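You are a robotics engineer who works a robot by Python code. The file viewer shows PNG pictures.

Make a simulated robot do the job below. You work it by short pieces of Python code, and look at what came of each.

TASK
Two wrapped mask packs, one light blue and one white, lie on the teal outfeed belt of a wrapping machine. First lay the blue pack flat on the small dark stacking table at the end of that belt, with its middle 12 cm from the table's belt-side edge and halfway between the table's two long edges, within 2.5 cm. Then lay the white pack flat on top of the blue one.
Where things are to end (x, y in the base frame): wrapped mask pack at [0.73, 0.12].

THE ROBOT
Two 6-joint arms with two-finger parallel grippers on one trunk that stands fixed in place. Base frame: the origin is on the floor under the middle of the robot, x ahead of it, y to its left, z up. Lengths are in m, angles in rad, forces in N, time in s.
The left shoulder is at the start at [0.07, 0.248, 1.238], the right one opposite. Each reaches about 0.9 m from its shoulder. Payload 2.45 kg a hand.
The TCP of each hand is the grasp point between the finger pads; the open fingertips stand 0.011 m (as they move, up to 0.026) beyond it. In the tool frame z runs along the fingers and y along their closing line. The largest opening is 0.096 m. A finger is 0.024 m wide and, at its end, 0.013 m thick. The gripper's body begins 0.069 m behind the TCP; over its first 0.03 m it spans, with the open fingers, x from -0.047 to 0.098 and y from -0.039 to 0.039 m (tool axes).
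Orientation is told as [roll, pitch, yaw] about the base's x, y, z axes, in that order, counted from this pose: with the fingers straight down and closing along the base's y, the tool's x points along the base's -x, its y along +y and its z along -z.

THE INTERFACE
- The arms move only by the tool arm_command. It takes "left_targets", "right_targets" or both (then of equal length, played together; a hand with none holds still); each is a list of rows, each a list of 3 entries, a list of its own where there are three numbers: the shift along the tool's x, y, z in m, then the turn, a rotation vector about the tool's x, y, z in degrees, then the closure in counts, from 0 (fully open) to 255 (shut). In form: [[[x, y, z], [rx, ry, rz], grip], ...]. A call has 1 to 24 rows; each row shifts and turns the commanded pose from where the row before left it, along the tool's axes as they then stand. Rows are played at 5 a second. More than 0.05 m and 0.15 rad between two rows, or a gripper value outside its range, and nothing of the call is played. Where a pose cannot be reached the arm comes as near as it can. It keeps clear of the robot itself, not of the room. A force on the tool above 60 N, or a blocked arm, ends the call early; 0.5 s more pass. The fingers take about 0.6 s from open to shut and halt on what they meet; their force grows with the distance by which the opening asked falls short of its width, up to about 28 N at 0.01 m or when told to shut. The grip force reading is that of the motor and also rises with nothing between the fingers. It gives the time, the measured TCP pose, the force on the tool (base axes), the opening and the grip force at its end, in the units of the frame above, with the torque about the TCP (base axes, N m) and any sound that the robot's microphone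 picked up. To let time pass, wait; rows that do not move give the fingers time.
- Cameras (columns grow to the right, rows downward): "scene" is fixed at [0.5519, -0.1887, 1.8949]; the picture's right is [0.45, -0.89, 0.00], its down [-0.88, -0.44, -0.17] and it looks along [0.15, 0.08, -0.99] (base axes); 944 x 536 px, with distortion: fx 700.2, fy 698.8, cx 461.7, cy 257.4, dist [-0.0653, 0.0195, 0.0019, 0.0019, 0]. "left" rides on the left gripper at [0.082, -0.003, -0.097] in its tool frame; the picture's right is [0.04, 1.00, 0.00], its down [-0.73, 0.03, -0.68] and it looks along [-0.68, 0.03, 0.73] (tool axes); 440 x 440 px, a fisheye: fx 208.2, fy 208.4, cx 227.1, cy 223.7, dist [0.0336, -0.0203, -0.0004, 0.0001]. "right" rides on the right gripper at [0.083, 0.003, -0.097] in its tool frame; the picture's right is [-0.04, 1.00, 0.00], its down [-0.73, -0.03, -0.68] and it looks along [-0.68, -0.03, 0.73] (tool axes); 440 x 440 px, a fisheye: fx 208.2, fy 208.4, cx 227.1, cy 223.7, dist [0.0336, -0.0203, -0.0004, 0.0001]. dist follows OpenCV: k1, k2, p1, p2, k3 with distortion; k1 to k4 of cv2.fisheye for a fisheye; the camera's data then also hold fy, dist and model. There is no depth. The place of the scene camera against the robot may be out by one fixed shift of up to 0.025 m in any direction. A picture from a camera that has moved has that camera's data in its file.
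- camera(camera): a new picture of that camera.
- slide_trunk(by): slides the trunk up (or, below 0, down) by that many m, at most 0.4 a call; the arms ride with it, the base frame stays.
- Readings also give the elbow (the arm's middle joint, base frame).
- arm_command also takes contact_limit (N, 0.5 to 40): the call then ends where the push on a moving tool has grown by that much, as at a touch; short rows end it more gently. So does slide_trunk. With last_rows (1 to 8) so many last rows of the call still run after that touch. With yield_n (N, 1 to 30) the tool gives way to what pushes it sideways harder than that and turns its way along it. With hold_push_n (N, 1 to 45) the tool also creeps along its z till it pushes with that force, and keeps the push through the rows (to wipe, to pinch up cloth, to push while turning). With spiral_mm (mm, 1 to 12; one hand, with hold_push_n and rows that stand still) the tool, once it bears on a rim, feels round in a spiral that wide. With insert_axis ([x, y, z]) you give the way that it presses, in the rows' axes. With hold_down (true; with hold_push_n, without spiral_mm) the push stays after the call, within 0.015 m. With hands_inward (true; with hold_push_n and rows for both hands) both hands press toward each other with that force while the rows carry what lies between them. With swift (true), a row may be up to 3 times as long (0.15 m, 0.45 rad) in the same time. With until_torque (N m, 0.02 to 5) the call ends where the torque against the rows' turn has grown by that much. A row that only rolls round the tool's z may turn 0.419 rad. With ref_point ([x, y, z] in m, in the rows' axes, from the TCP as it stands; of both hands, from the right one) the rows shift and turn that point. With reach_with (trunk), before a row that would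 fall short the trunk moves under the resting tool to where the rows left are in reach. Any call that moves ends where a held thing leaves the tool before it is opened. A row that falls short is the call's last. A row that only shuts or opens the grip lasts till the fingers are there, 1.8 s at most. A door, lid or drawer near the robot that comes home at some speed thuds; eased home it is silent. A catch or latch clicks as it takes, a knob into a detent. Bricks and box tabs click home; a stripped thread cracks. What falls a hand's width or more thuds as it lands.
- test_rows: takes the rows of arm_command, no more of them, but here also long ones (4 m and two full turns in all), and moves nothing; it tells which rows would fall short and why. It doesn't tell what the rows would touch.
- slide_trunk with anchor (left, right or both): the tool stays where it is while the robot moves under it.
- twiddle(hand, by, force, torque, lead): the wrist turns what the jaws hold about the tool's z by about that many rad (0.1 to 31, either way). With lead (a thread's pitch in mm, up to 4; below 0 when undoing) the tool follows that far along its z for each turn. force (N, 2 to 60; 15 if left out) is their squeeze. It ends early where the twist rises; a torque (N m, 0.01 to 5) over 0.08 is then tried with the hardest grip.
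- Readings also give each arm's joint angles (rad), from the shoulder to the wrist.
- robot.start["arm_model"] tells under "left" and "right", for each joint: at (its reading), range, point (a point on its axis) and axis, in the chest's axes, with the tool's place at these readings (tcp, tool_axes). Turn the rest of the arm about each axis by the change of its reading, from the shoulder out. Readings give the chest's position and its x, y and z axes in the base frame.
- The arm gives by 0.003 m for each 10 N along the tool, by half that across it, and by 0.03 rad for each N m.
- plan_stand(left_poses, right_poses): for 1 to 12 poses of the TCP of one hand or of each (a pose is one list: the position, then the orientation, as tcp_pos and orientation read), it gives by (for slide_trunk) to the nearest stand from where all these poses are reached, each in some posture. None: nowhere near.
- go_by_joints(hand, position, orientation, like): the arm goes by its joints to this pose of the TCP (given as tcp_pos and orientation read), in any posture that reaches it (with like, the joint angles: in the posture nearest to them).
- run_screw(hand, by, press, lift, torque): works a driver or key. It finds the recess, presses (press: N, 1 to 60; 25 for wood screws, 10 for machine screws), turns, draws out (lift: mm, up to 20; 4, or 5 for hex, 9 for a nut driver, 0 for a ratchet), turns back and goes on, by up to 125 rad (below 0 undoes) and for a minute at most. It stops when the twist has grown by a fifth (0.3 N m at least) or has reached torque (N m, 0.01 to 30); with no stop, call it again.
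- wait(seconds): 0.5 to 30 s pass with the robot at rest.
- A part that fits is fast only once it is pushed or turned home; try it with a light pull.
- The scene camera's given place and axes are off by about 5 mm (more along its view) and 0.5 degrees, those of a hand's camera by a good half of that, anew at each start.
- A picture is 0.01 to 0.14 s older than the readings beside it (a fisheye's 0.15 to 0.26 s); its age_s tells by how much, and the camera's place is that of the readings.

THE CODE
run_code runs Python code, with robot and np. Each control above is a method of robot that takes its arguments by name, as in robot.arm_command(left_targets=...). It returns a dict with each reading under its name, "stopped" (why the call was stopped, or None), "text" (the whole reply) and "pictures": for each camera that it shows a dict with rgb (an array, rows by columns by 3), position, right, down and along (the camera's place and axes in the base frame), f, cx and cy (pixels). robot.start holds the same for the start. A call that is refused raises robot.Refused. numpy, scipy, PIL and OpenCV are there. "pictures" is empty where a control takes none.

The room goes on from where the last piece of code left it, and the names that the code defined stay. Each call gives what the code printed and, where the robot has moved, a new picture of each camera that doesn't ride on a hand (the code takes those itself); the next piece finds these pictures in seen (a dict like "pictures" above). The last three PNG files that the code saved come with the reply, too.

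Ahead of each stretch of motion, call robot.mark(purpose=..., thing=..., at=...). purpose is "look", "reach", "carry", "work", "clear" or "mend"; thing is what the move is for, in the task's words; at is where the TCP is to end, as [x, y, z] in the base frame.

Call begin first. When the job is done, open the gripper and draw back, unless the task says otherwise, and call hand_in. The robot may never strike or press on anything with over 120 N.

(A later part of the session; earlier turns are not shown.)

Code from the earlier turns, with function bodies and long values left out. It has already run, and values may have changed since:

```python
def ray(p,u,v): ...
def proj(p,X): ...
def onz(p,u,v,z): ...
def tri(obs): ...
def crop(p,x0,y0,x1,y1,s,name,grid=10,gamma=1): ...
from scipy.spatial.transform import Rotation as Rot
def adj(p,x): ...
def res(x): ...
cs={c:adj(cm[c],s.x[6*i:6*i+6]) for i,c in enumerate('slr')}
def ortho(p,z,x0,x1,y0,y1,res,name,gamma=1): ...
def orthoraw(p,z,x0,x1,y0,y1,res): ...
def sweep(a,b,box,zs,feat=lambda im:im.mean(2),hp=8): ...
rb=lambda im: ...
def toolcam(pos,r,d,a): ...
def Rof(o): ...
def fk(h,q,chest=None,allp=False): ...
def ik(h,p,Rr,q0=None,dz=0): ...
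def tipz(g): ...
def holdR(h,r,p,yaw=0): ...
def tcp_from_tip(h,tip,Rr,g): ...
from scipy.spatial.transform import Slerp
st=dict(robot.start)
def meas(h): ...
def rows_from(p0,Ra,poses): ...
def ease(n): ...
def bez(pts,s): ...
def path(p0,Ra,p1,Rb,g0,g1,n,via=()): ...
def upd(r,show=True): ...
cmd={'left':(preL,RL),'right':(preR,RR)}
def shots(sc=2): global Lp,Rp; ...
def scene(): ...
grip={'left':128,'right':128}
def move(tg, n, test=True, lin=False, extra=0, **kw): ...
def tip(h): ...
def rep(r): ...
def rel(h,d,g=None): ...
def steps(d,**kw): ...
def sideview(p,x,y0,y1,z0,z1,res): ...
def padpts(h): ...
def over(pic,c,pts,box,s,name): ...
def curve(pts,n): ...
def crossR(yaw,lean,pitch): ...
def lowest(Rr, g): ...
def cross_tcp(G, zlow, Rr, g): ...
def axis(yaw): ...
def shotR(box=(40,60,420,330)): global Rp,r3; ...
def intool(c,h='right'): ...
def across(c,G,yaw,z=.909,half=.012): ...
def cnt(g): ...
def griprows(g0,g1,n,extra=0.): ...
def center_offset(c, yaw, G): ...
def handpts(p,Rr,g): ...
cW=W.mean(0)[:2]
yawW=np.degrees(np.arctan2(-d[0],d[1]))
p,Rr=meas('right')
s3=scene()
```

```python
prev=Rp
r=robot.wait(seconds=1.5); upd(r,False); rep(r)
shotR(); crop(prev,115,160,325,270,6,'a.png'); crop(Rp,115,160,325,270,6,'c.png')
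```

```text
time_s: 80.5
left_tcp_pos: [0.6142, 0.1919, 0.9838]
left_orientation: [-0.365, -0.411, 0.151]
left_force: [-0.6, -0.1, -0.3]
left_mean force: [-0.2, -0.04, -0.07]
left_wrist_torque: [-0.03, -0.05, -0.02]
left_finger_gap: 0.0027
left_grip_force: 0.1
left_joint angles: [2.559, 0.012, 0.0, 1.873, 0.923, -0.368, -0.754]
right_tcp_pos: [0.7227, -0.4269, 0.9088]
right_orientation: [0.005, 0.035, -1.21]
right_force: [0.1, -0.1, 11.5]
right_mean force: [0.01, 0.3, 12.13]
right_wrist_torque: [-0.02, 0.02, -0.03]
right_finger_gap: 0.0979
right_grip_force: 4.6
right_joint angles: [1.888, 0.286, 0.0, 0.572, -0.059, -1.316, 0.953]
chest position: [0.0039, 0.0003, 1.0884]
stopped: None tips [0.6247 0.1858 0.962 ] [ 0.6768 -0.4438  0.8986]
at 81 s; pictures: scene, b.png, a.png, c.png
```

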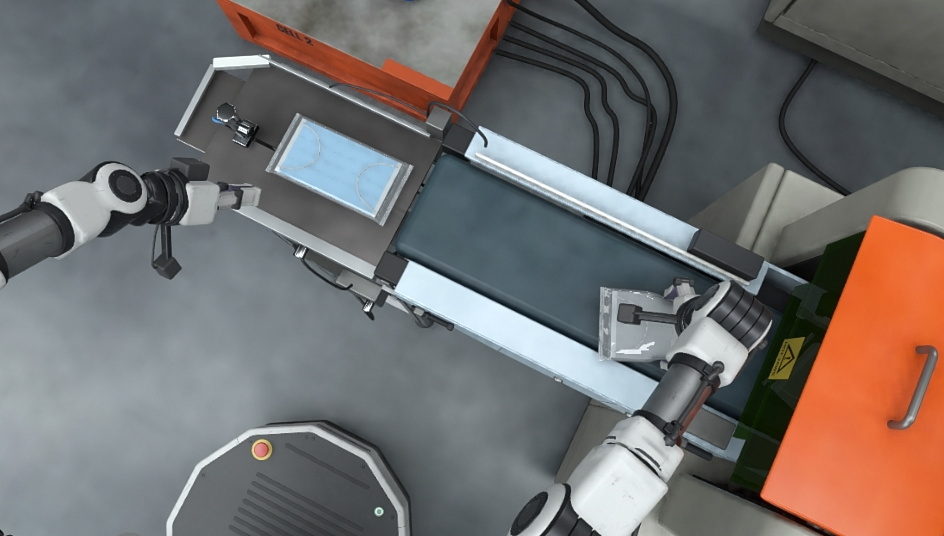

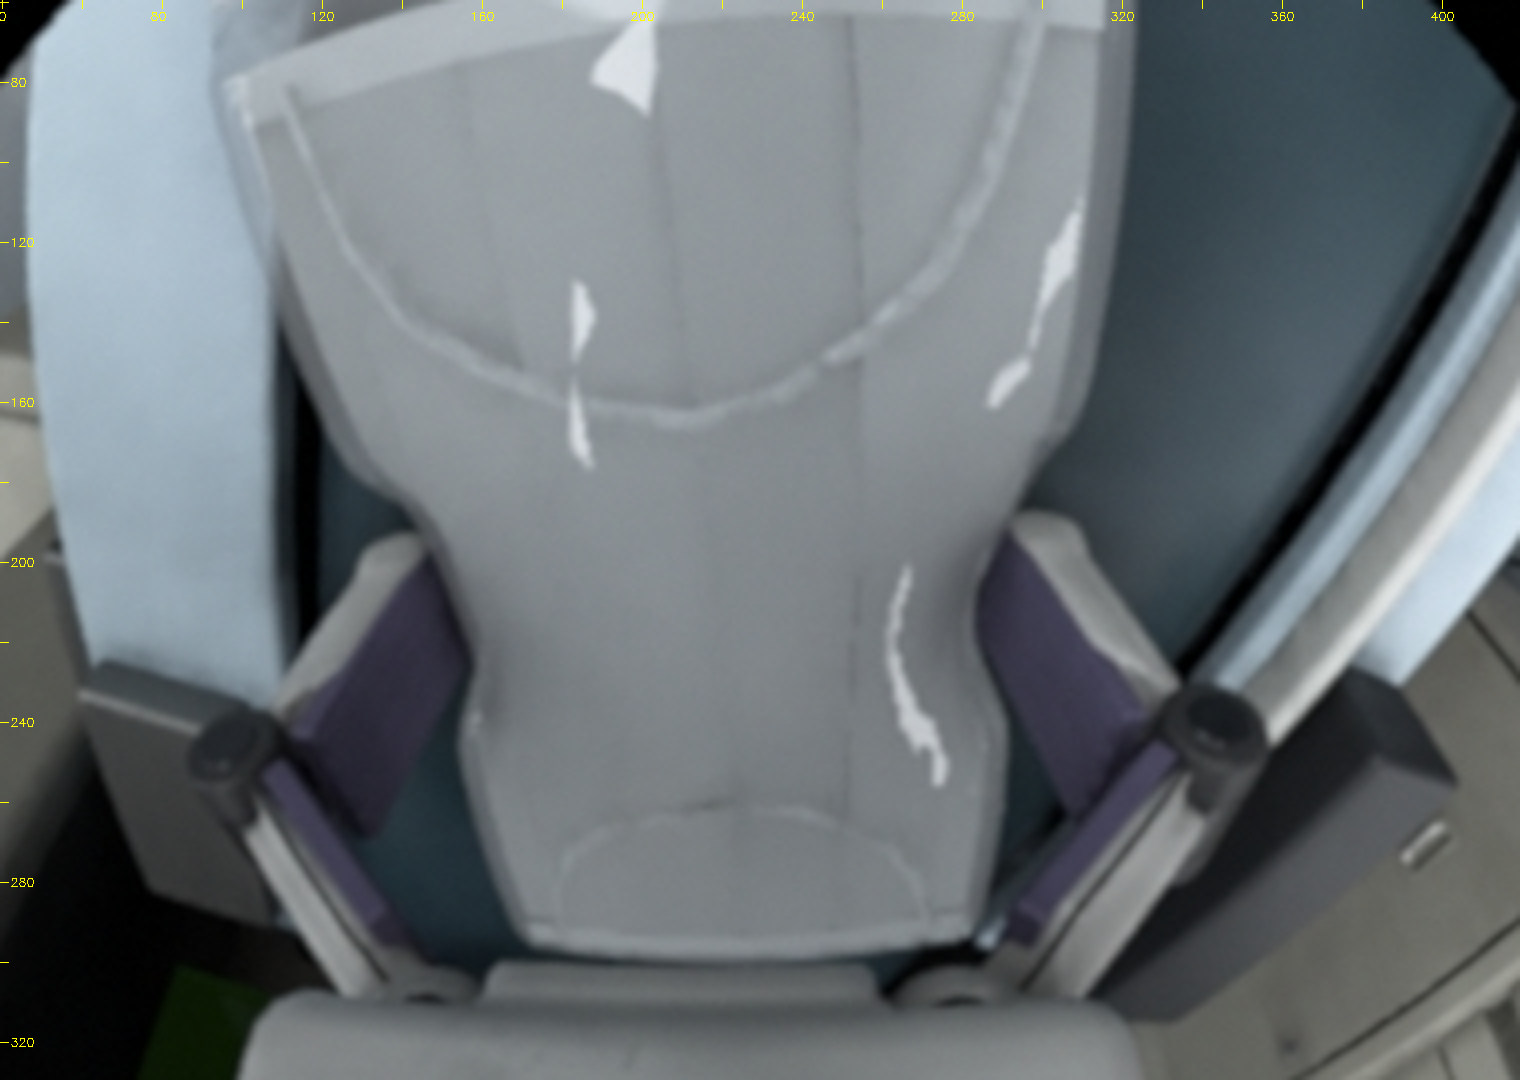

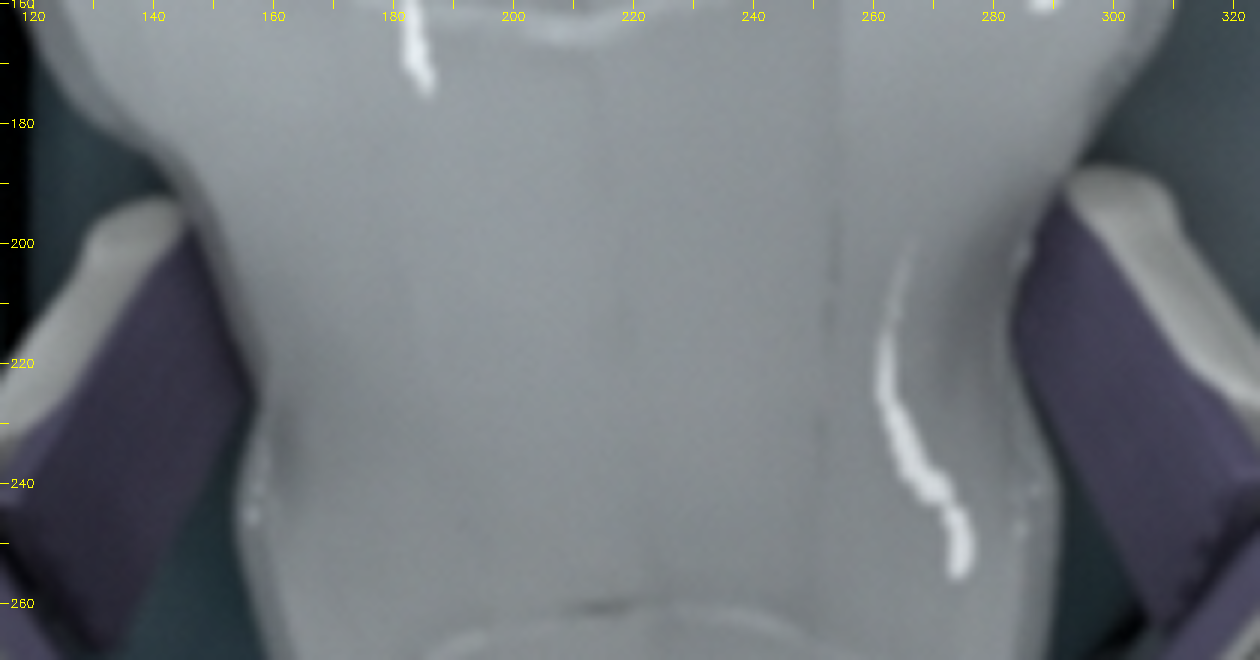

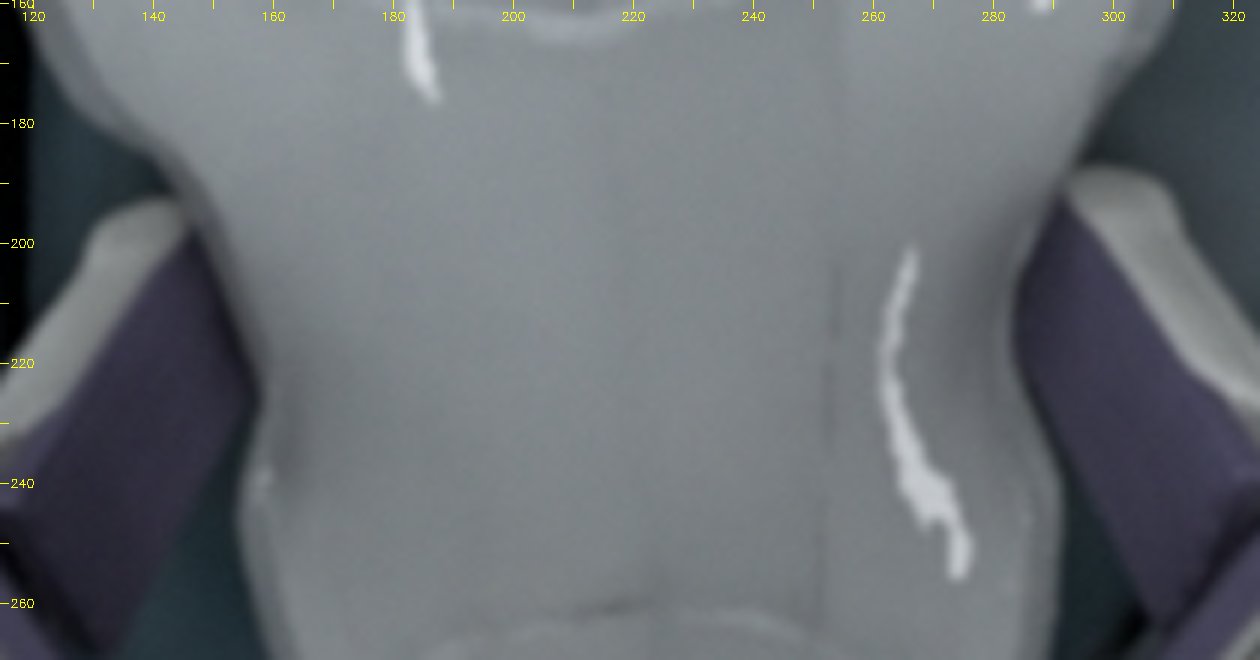

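```python
p0,Ra=meas('right'); corner=np.array([-.012,0,.009]); c0=p0+Ra@corner
Rb=crossR(yawW,13,0); sl=Slerp([0,1],Rot.from_matrix([Ra,Rb])); dd=np.r_[.016*axis(yawW),-.001]
ps=[(c0+dd*s-sl(s).as_matrix()@corner,sl(s).as_matrix(),0) for s in ease(8)]; ps+=[ps[-1]]*2
rows=rows_from(p0,Ra,ps); t=robot.test_rows(right_targets=rows)['text']; print(t)
if 'every row is in reach' in t:
    r=robot.arm_command(right_targets=rows,contact_limit=20); upd(r,False); rep(r)
    shotR(); print(meas('right')[0][2]+lowest(meas('right')[1],st['right_finger_gap']))
```

```text
every row is in reach
time_s: 86.5
left_tcp_pos: [0.6153, 0.1896, 0.9837]
left_orientation: [-0.362, -0.41, 0.151]
left_force: [-0.3, -0.4, -0.6]
left_mean force: [-0.26, 0.23, 0.14]
left_wrist_torque: [0.0, 0.0, 0.0]
left_finger_gap: 0.0027
left_grip_force: 0.1
left_joint angles: [2.56, 0.01, 0.0, 1.873, 0.92, -0.372, -0.75]
right_tcp_pos: [0.717, -0.4157, 0.9105]
right_orientation: [-0.001, 0.196, -1.201]
right_force: [3.4, -4.7, 13.3]
right_mean force: [3.62, -5.63, 13.64]
right_wrist_torque: [-0.13, 0.01, 0.04]
right_finger_gap: 0.0979
right_grip_force: 4.3
right_joint angles: [1.707, 0.302, 0.0, 0.192, 0.113, -1.627, 0.902]
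chest position: [0.0036, -0.0011, 1.0864]
stopped: None tips [0.6258 0.1835 0.9619] [ 0.6707 -0.4316  0.9008]
0.8983275862596869
at 86 s; pictures: scene, b.png
```

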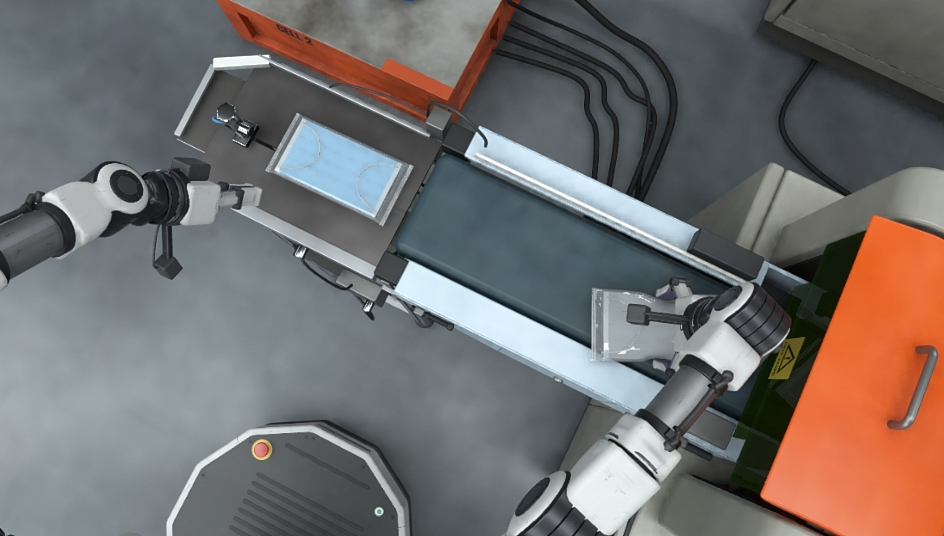

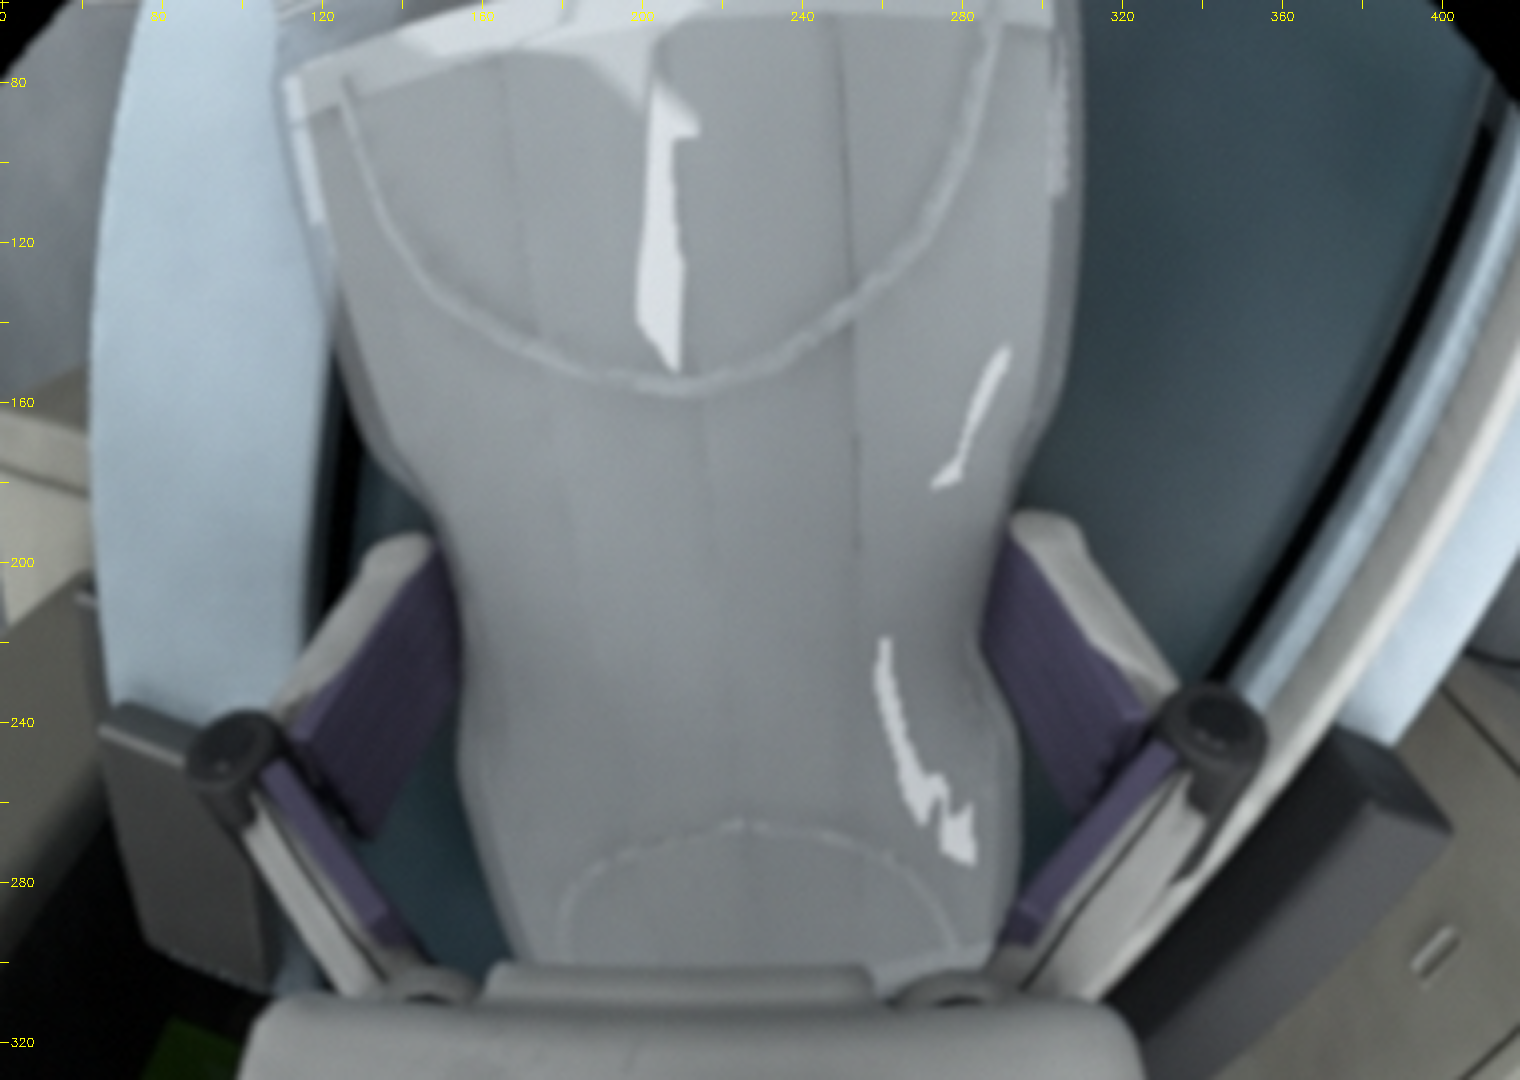

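```python
prev=Rp
p0,Ra=meas('right'); c0=p0+Ra@corner
Rb=crossR(yawW,16,0); sl=Slerp([0,1],Rot.from_matrix([Ra,Rb])); dd=np.array([.001,.036,-.001])
ps=[(c0+dd*s-sl(s**1.5).as_matrix()@corner,sl(s**1.5).as_matrix(),0) for s in ease(9)]; ps+=[ps[-1]]*2
rows=rows_from(p0,Ra,ps); t=robot.test_rows(right_targets=rows)['text']; print(t)
if 'every row is in reach' in t:
    r=robot.arm_command(right_targets=rows,contact_limit=20); upd(r,False); rep(r)
    shotR(); print(meas('right')[0][2]+lowest(meas('right')[1],st['right_finger_gap']))
    crop(prev,115,160,325,270,6,'a.png'); crop(Rp,115,160,325,270,6,'c.png')
```

```text
right hand would fall short: row 7 (row 7: the arm is stretched; short by 0.004 m and 0.017 rad; no clear posture reaches the last pose from here; it does with the tool turned by [-0.105, -0.227, -0.052] rad about the base axes; with reach_with the robot looks for a place from which the rows are in reach)
at 86 s; pictures: scene
```

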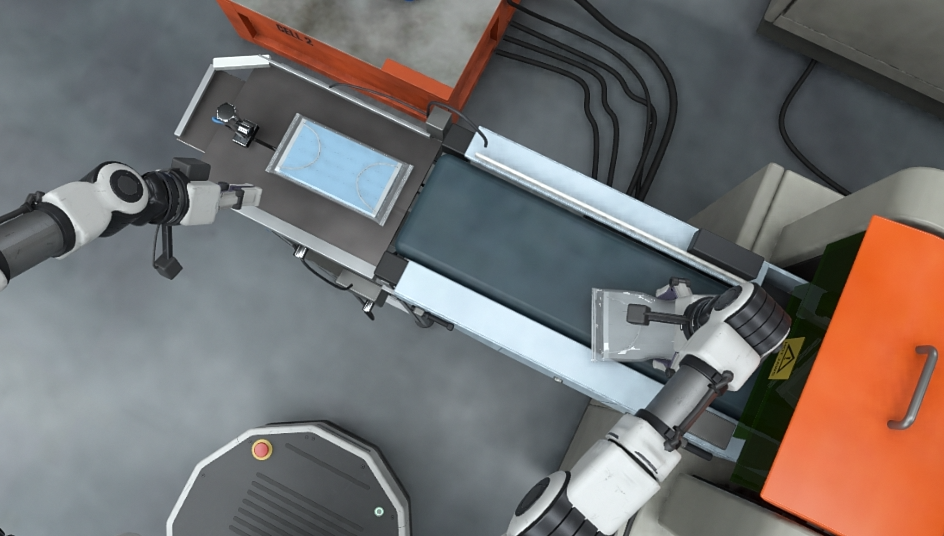

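```python
Rb=Rot.from_euler('z',-5,degrees=True).as_matrix()@Ra; sl=Slerp([0,1],Rot.from_matrix([Ra,Rb])); dd=np.array([.002,.034,-.001])
ps=[(c0+dd*s-sl(s).as_matrix()@corner,sl(s).as_matrix(),0) for s in ease(9)]; ps+=[ps[-1]]*2
rows=rows_from(p0,Ra,ps); t=robot.test_rows(right_targets=rows)['text']; print(t)
if 'every row is in reach' in t:
    r=robot.arm_command(right_targets=rows,contact_limit=20); upd(r,False); rep(r)
    shotR(); print(meas('right')[0][2]+lowest(meas('right')[1],st['right_finger_gap']))
    crop(prev,115,160,325,270,6,'a.png'); crop(Rp,115,160,325,270,6,'c.png')
```

```text
every row is in reach
time_s: 88.9
left_tcp_pos: [0.6148, 0.1895, 0.9841]
left_orientation: [-0.362, -0.41, 0.151]
left_force: [0.4, 0.0, 0.8]
left_mean force: [0.09, 0.03, -0.49]
left_wrist_torque: [0.0, -0.01, -0.01]
left_finger_gap: 0.0027
left_grip_force: 0.0
left_joint angles: [2.559, 0.012, 0.0, 1.869, 0.916, -0.372, -0.747]
right_tcp_pos: [0.7194, -0.3837, 0.9099]
right_orientation: [-0.002, 0.202, -1.286]
right_force: [-1.1, -7.7, 17.2]
right_mean force: [-1.11, -7.8, 15.83]
right_wrist_torque: [-0.23, 0.06, 0.05]
right_finger_gap: 0.0979
right_grip_force: 5.1
right_joint angles: [1.841, 0.265, 0.0, 0.483, 0.101, -1.45, 1.018]
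chest position: [0.0022, -0.0013, 1.0867]
stopped: None tips [0.6253 0.1834 0.9623] [ 0.6718 -0.3956  0.9002]
0.8976150831771934
at 89 s; pictures: scene, b.png, a.png, c.png
```

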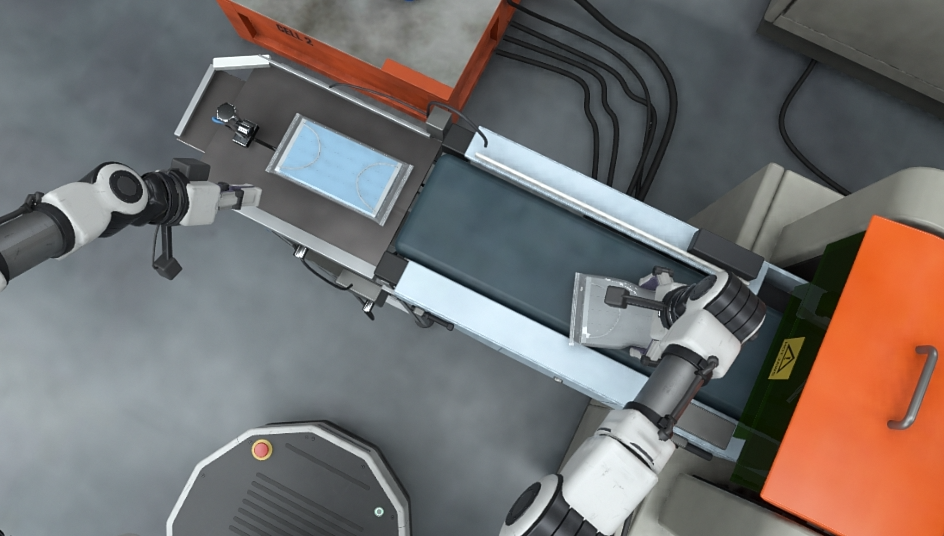

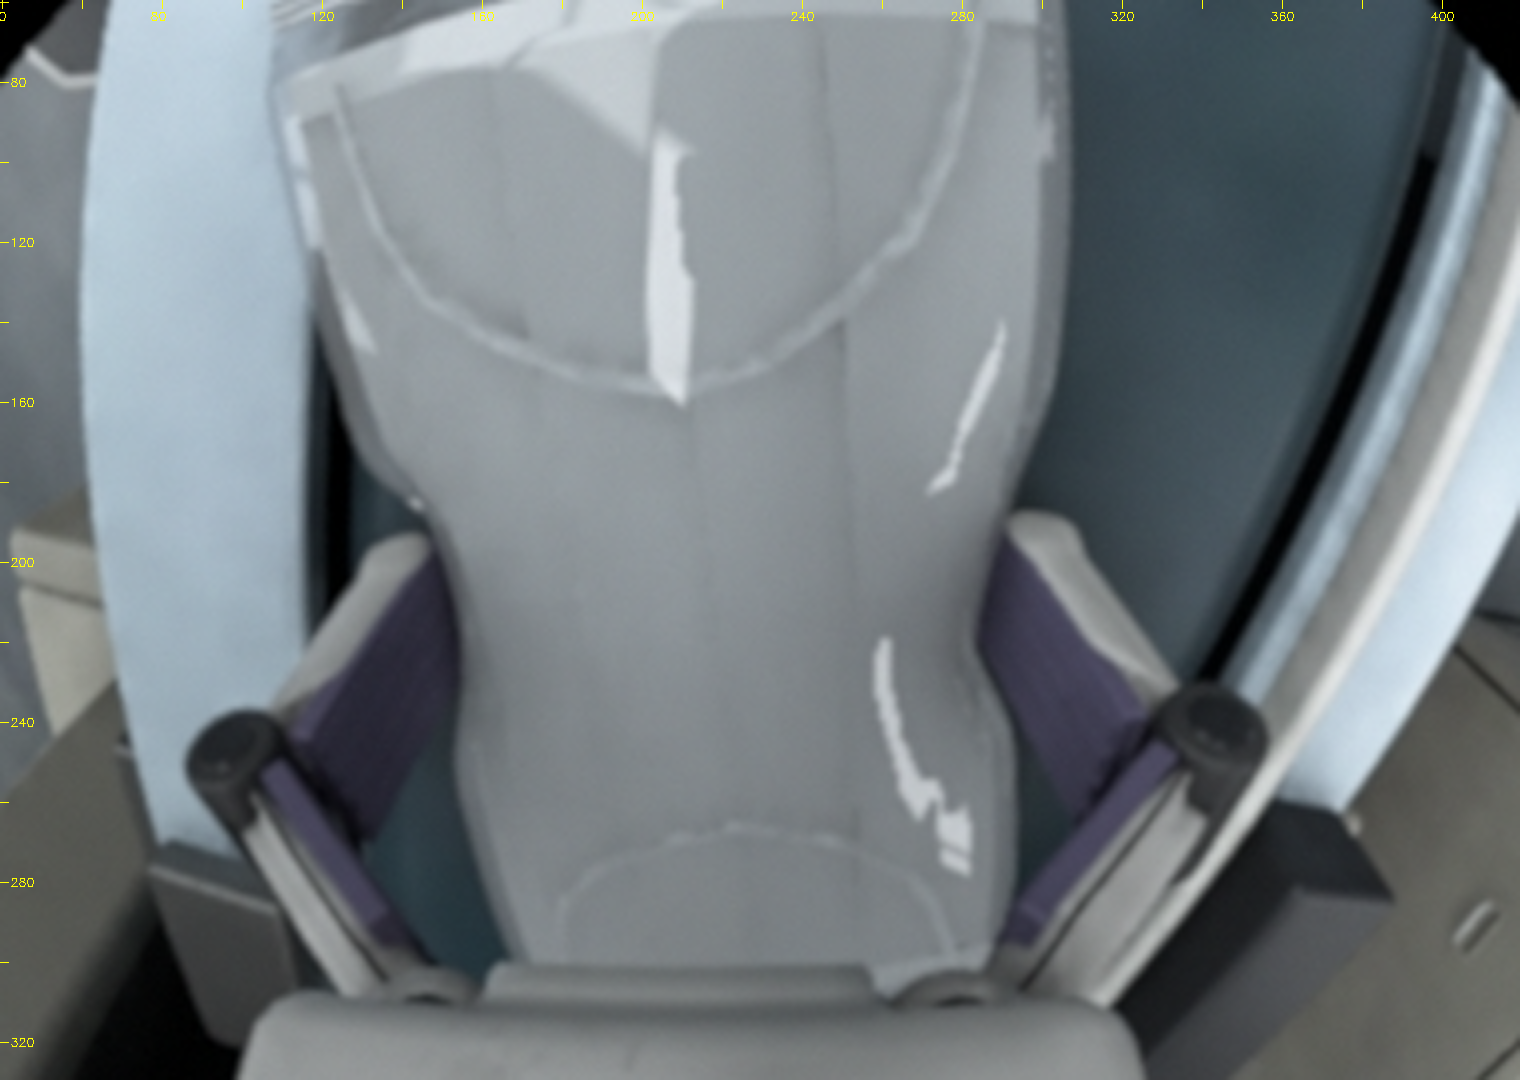

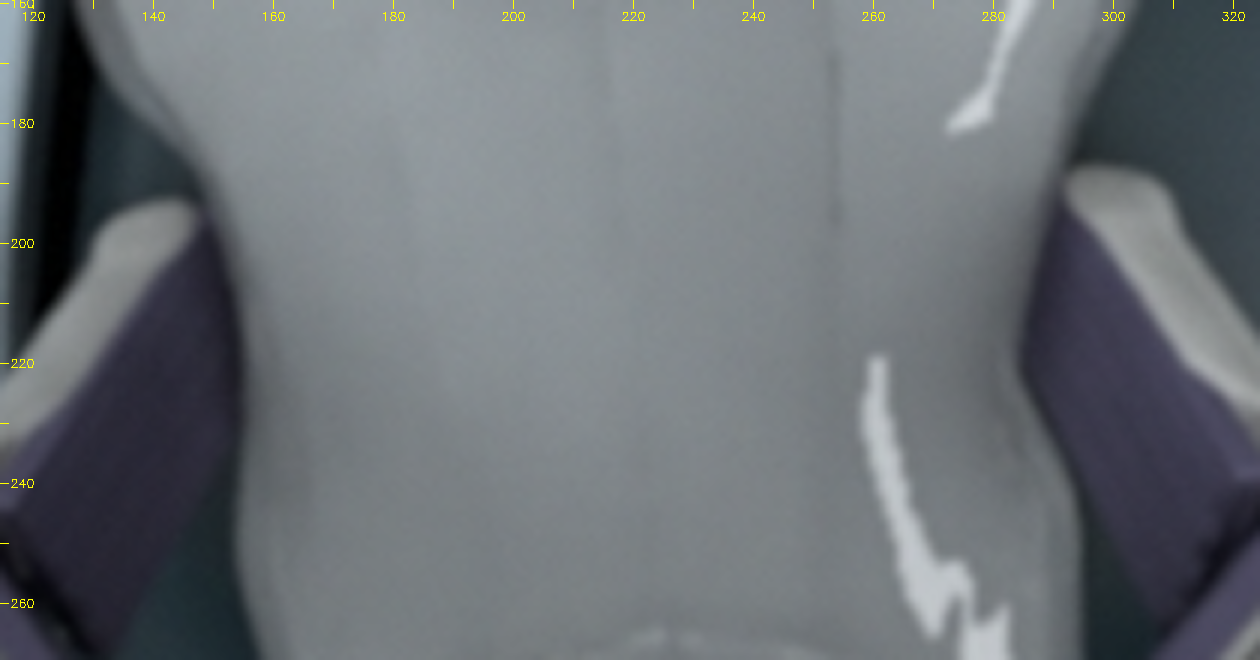

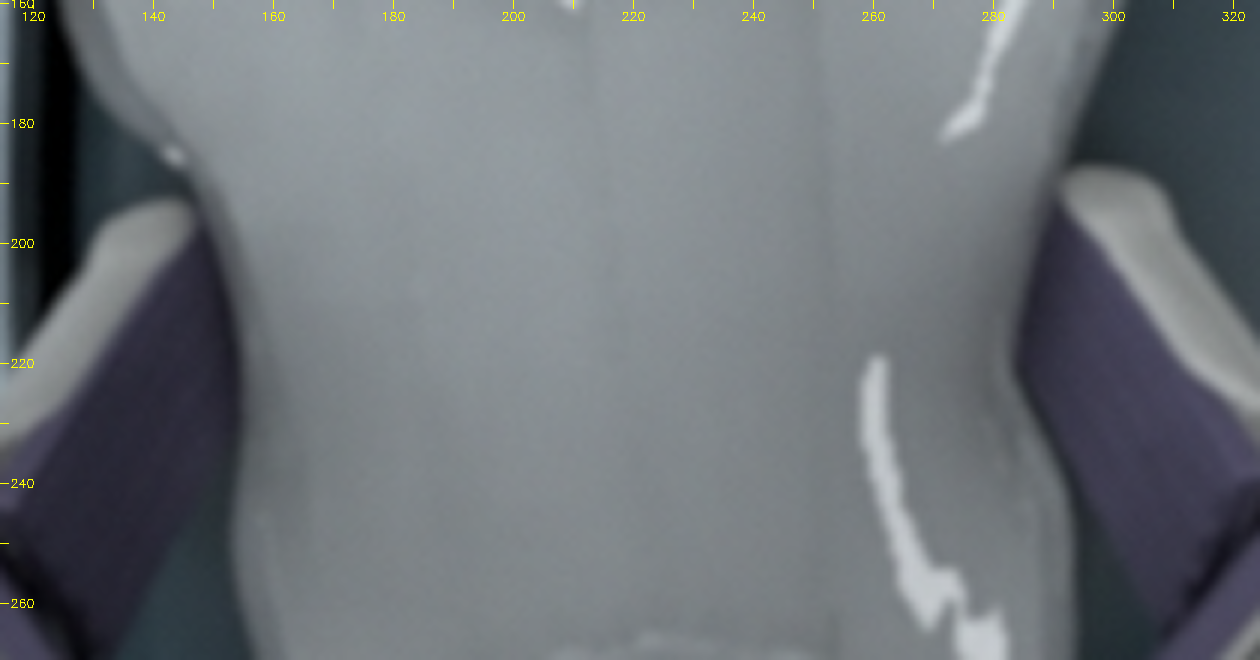

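```python
robot.mark(purpose='mend',thing='white mask pack',at=[float(x) for x in meas('right')[0]])
prev=Rp
rows=griprows(.096,.078,4); rows[0][0][0]=-.0015
rows+=griprows(.078,.096,4); rows[-1][2]=0; rows+=[[[0,0,0],[0,0,0],0]]*2
r=robot.arm_command(right_targets=rows); upd(r,False); rep(r)
shotR(); print(meas('right')[0][2]+lowest(meas('right')[1],st['right_finger_gap']))
crop(Rp,115,160,325,270,6,'c.png')
```

```text
time_s: 91.0
left_tcp_pos: [0.6147, 0.1911, 0.9845]
left_orientation: [-0.362, -0.41, 0.153]
left_force: [-0.9, 0.7, 1.3]
left_mean force: [-0.04, -0.01, 0.23]
left_wrist_torque: [0.01, 0.04, -0.01]
left_finger_gap: 0.0027
left_grip_force: 0.1
left_joint angles: [2.56, 0.012, 0.0, 1.869, 0.915, -0.372, -0.745]
right_tcp_pos: [0.7226, -0.3807, 0.9117]
right_orientation: [-0.006, 0.202, -1.288]
right_force: [0.6, -1.5, 15.7]
right_mean force: [-0.64, -1.42, 14.77]
right_wrist_torque: [-0.14, 0.06, 0.04]
right_finger_gap: 0.0971
right_grip_force: 3.2
right_joint angles: [1.82, 0.26, 0.0, 0.436, 0.106, -1.482, 1.023]
chest position: [0.0032, 0.0005, 1.0873]
stopped: None tips [0.6252 0.1851 0.9627] [ 0.6754 -0.3923  0.9018]
0.8987713838414565
at 91 s; pictures: scene, b.png, c.png
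```

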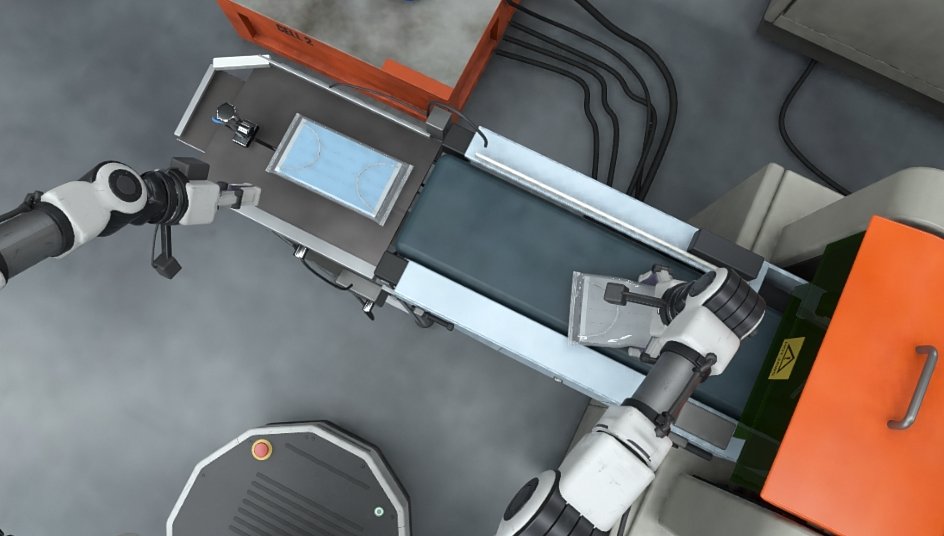

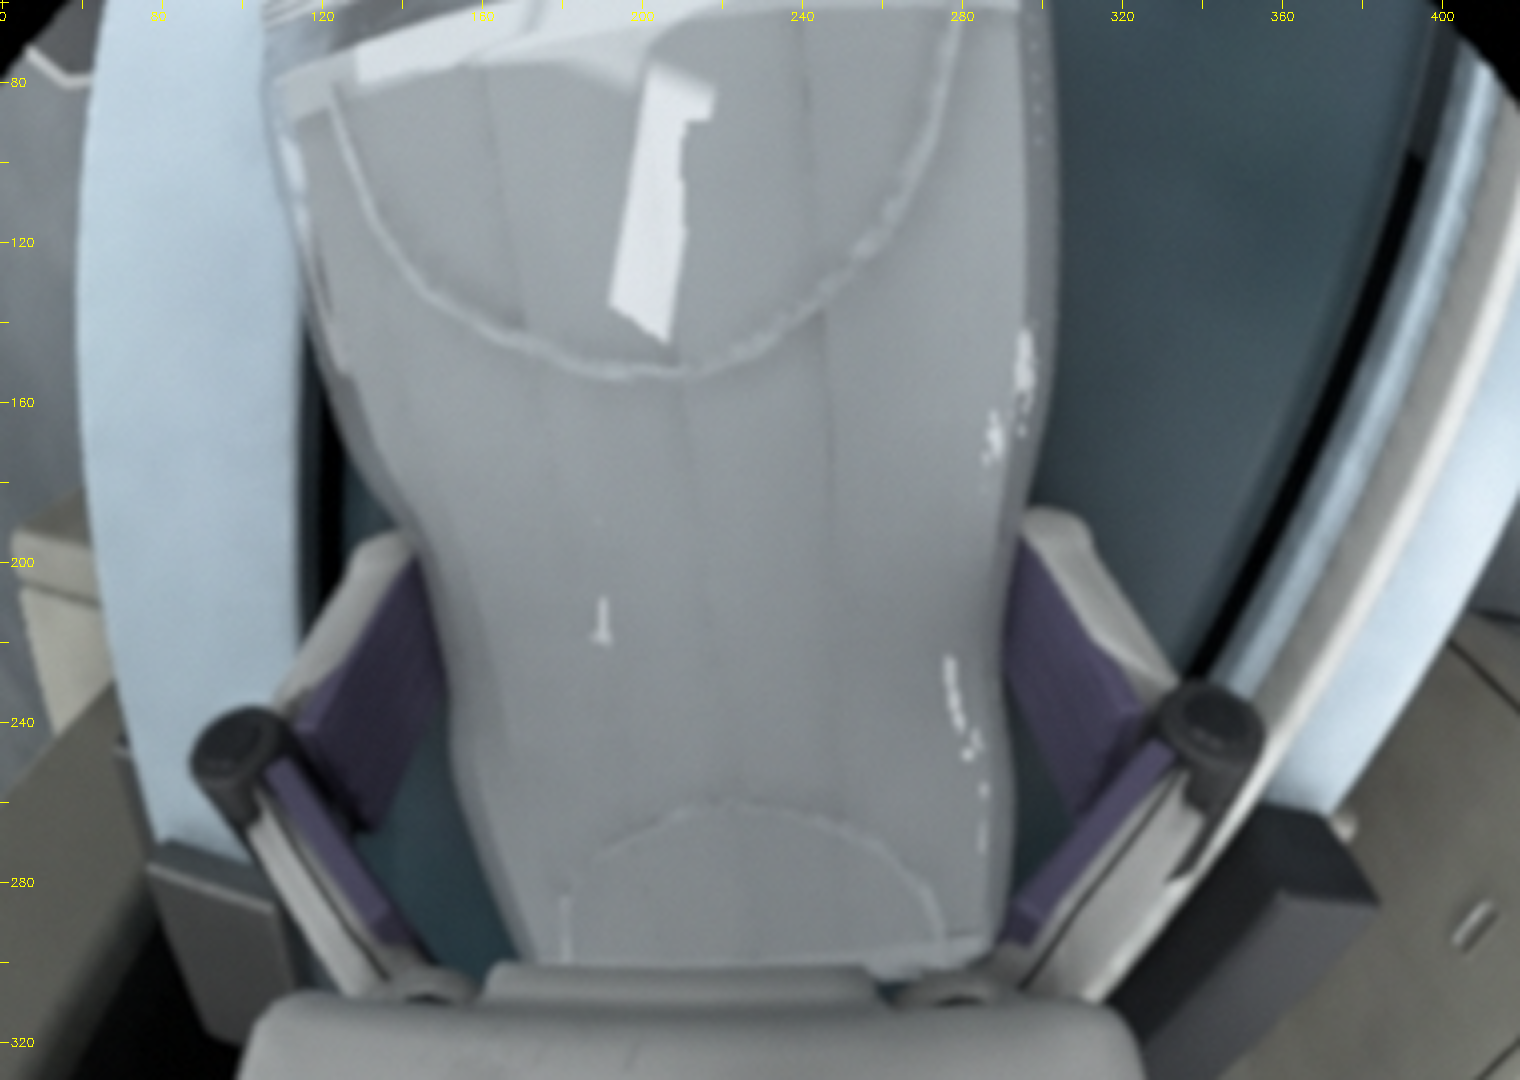

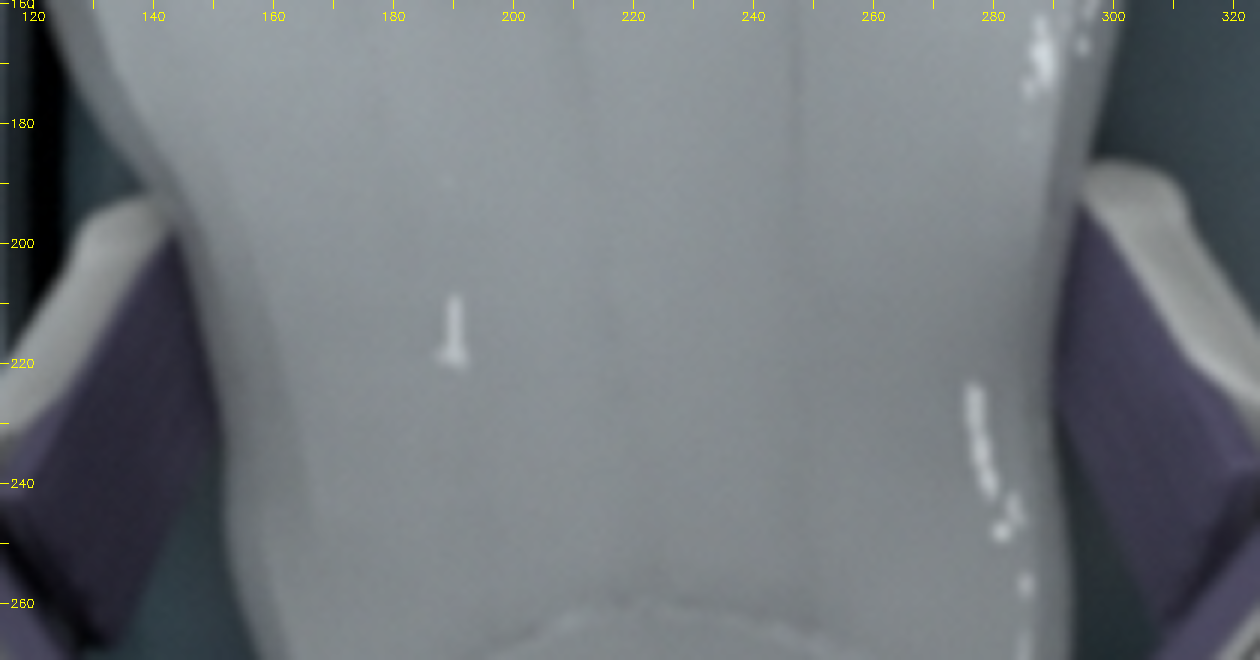

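```python
rows=[[[0,0,-.0018],[0,0,0],0]]*2+griprows(.096,.076,4); grip['right']=rows[-1][2]; rows+=[[[0,0,0],[0,0,0],grip['right']]]*2
r=robot.arm_command(right_targets=rows); upd(r,False); rep(r)
shotR((40,20,420,330)); print(meas('right')[0][2]+lowest(meas('right')[1],st['right_finger_gap']))
```

```text
time_s: 92.7
left_tcp_pos: [0.6148, 0.1909, 0.9845]
left_orientation: [-0.362, -0.41, 0.153]
left_force: [1.2, 0.8, 0.3]
left_mean force: [-0.42, -0.04, -0.02]
left_wrist_torque: [0.02, 0.02, 0.03]
left_finger_gap: 0.0027
left_grip_force: 0.0
left_joint angles: [2.56, 0.012, 0.0, 1.871, 0.915, -0.372, -0.745]
right_tcp_pos: [0.723, -0.3834, 0.919]
right_orientation: [0.002, 0.201, -1.286]
right_force: [-2.7, -0.2, 8.9]
right_mean force: [-1.63, 0.59, 9.84]
right_wrist_torque: [-0.01, -0.2, -0.04]
right_finger_gap: 0.0787
right_grip_force: 5.3
right_joint angles: [1.829, 0.264, 0.0, 0.428, 0.106, -1.494, 1.021]
chest position: [0.0035, 0.0003, 1.0872]
stopped: None tips [0.6253 0.1849 0.9627] [ 0.6842 -0.3909  0.9011]
0.8986683024567778
at 93 s; pictures: scene, b.png
```

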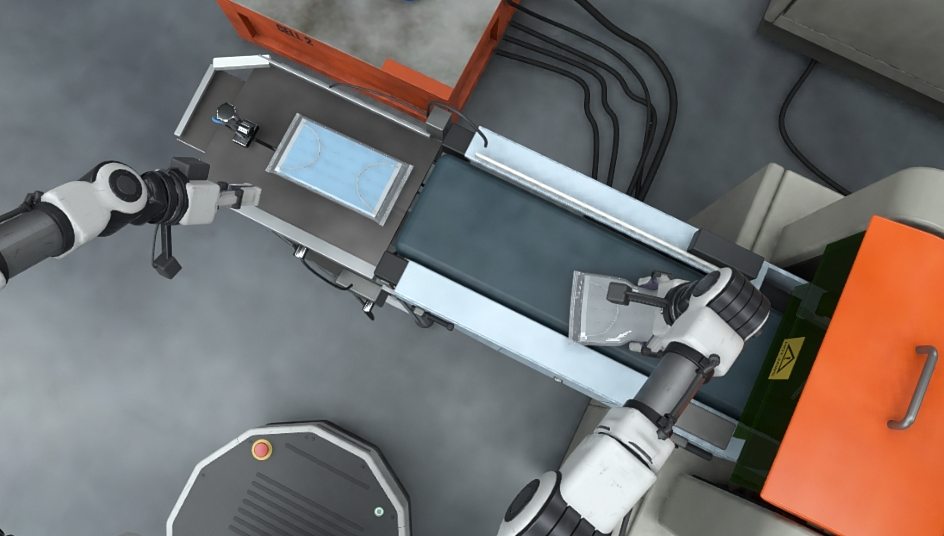

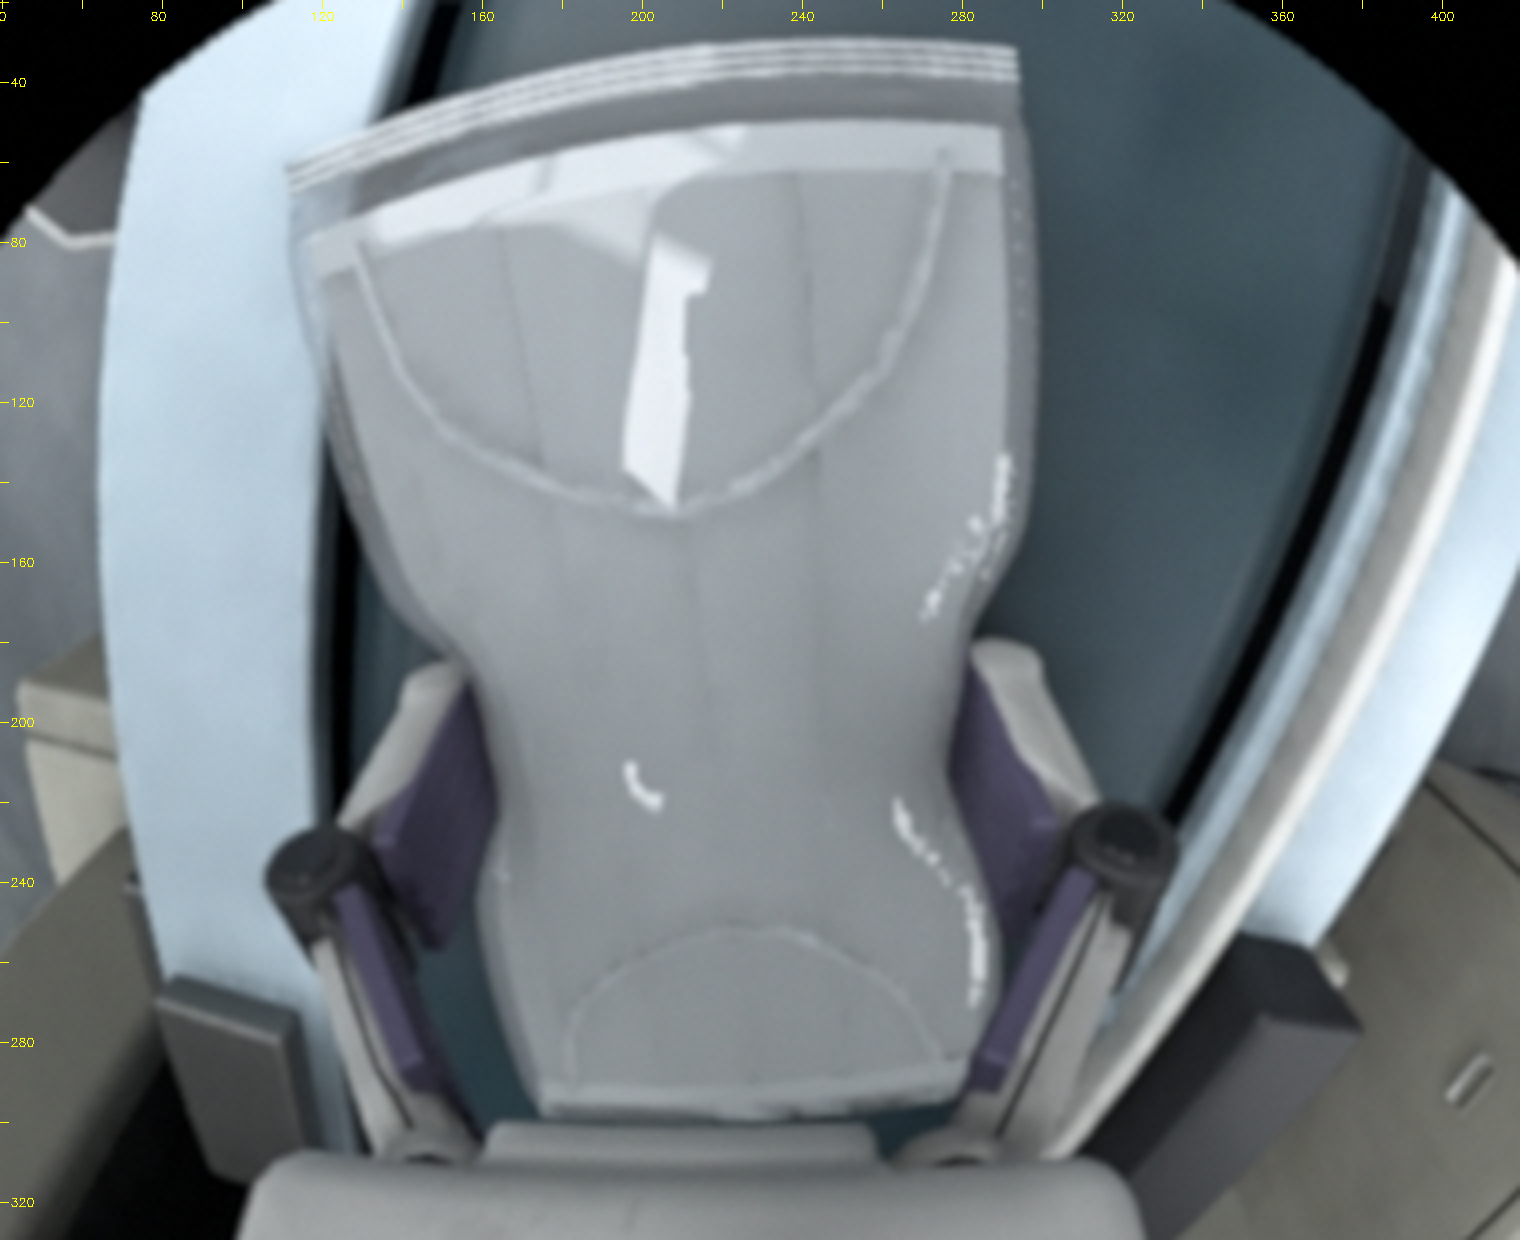

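```python
p,Rr=meas('right'); cmd['right']=(p,Rr)
C=np.array([onz(Rp,u,v,.911) for u,v in[(110.5,61),(293.5,31.5),(174,298.5),(279,294)]]); d=C[0]+C[1]-C[2]-C[3]
print('pack yaw',np.degrees(np.arctan2(-d[0],d[1])),'hand yaw',np.degrees(np.arctan2(Rr[1,1],Rr[0,1])),C.mean(0), (C[0]+C[1])/2)
E=np.array([onz(cs['s'],u,v,.911) for u,v in[(573,271),(569,343.5)]]); print(E)
robot.mark(purpose='carry',thing='white mask pack',at=[.728,.108,.905])
r=steps({'right':curve([[0,0,.030],[-.004,.02,.044]],6)})
shotR((40,20,420,330))
```

```text
pack yaw 18.344191001376796 hand yaw 16.294749392585846 [ 0.7111 -0.3766  0.911 ] [ 0.6805 -0.2842  0.911 ]
[[ 0.7329 -0.2692  0.911 ]
 [ 0.6363 -0.308   0.911 ]]
time_s: 94.3
left_tcp_pos: [0.6158, 0.1908, 0.9837]
left_orientation: [-0.363, -0.408, 0.154]
left_force: [-0.1, -0.3, -0.7]
left_wrist_torque: [-0.02, -0.02, -0.01]
left_finger_gap: 0.0027
left_grip_force: 0.0
left_joint angles: [2.564, 0.014, 0.0, 1.873, 0.916, -0.372, -0.747]
right_tcp_pos: [0.7169, -0.3661, 0.9585]
right_orientation: [-0.011, 0.204, -1.287]
right_force: [-0.7, -0.4, -0.3]
right_wrist_torque: [0.0, -0.03, -0.01]
right_finger_gap: 0.076
right_grip_force: 0.1
right_joint angles: [1.937, 0.239, 0.0, 0.532, 0.089, -1.497, 1.056]
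chest position: [0.0053, -0.0003, 1.0864]
stopped in row 6 (right hand): the held thing left the tool; the commanded pose is now the measured one
stopped: stopped in row 6 (right hand): the held thing left the tool; the commanded pose is now the measured one tips [0.6263 0.1847 0.9619] [ 0.6792 -0.3732  0.9402]
at 94 s; pictures: scene, b.png
```

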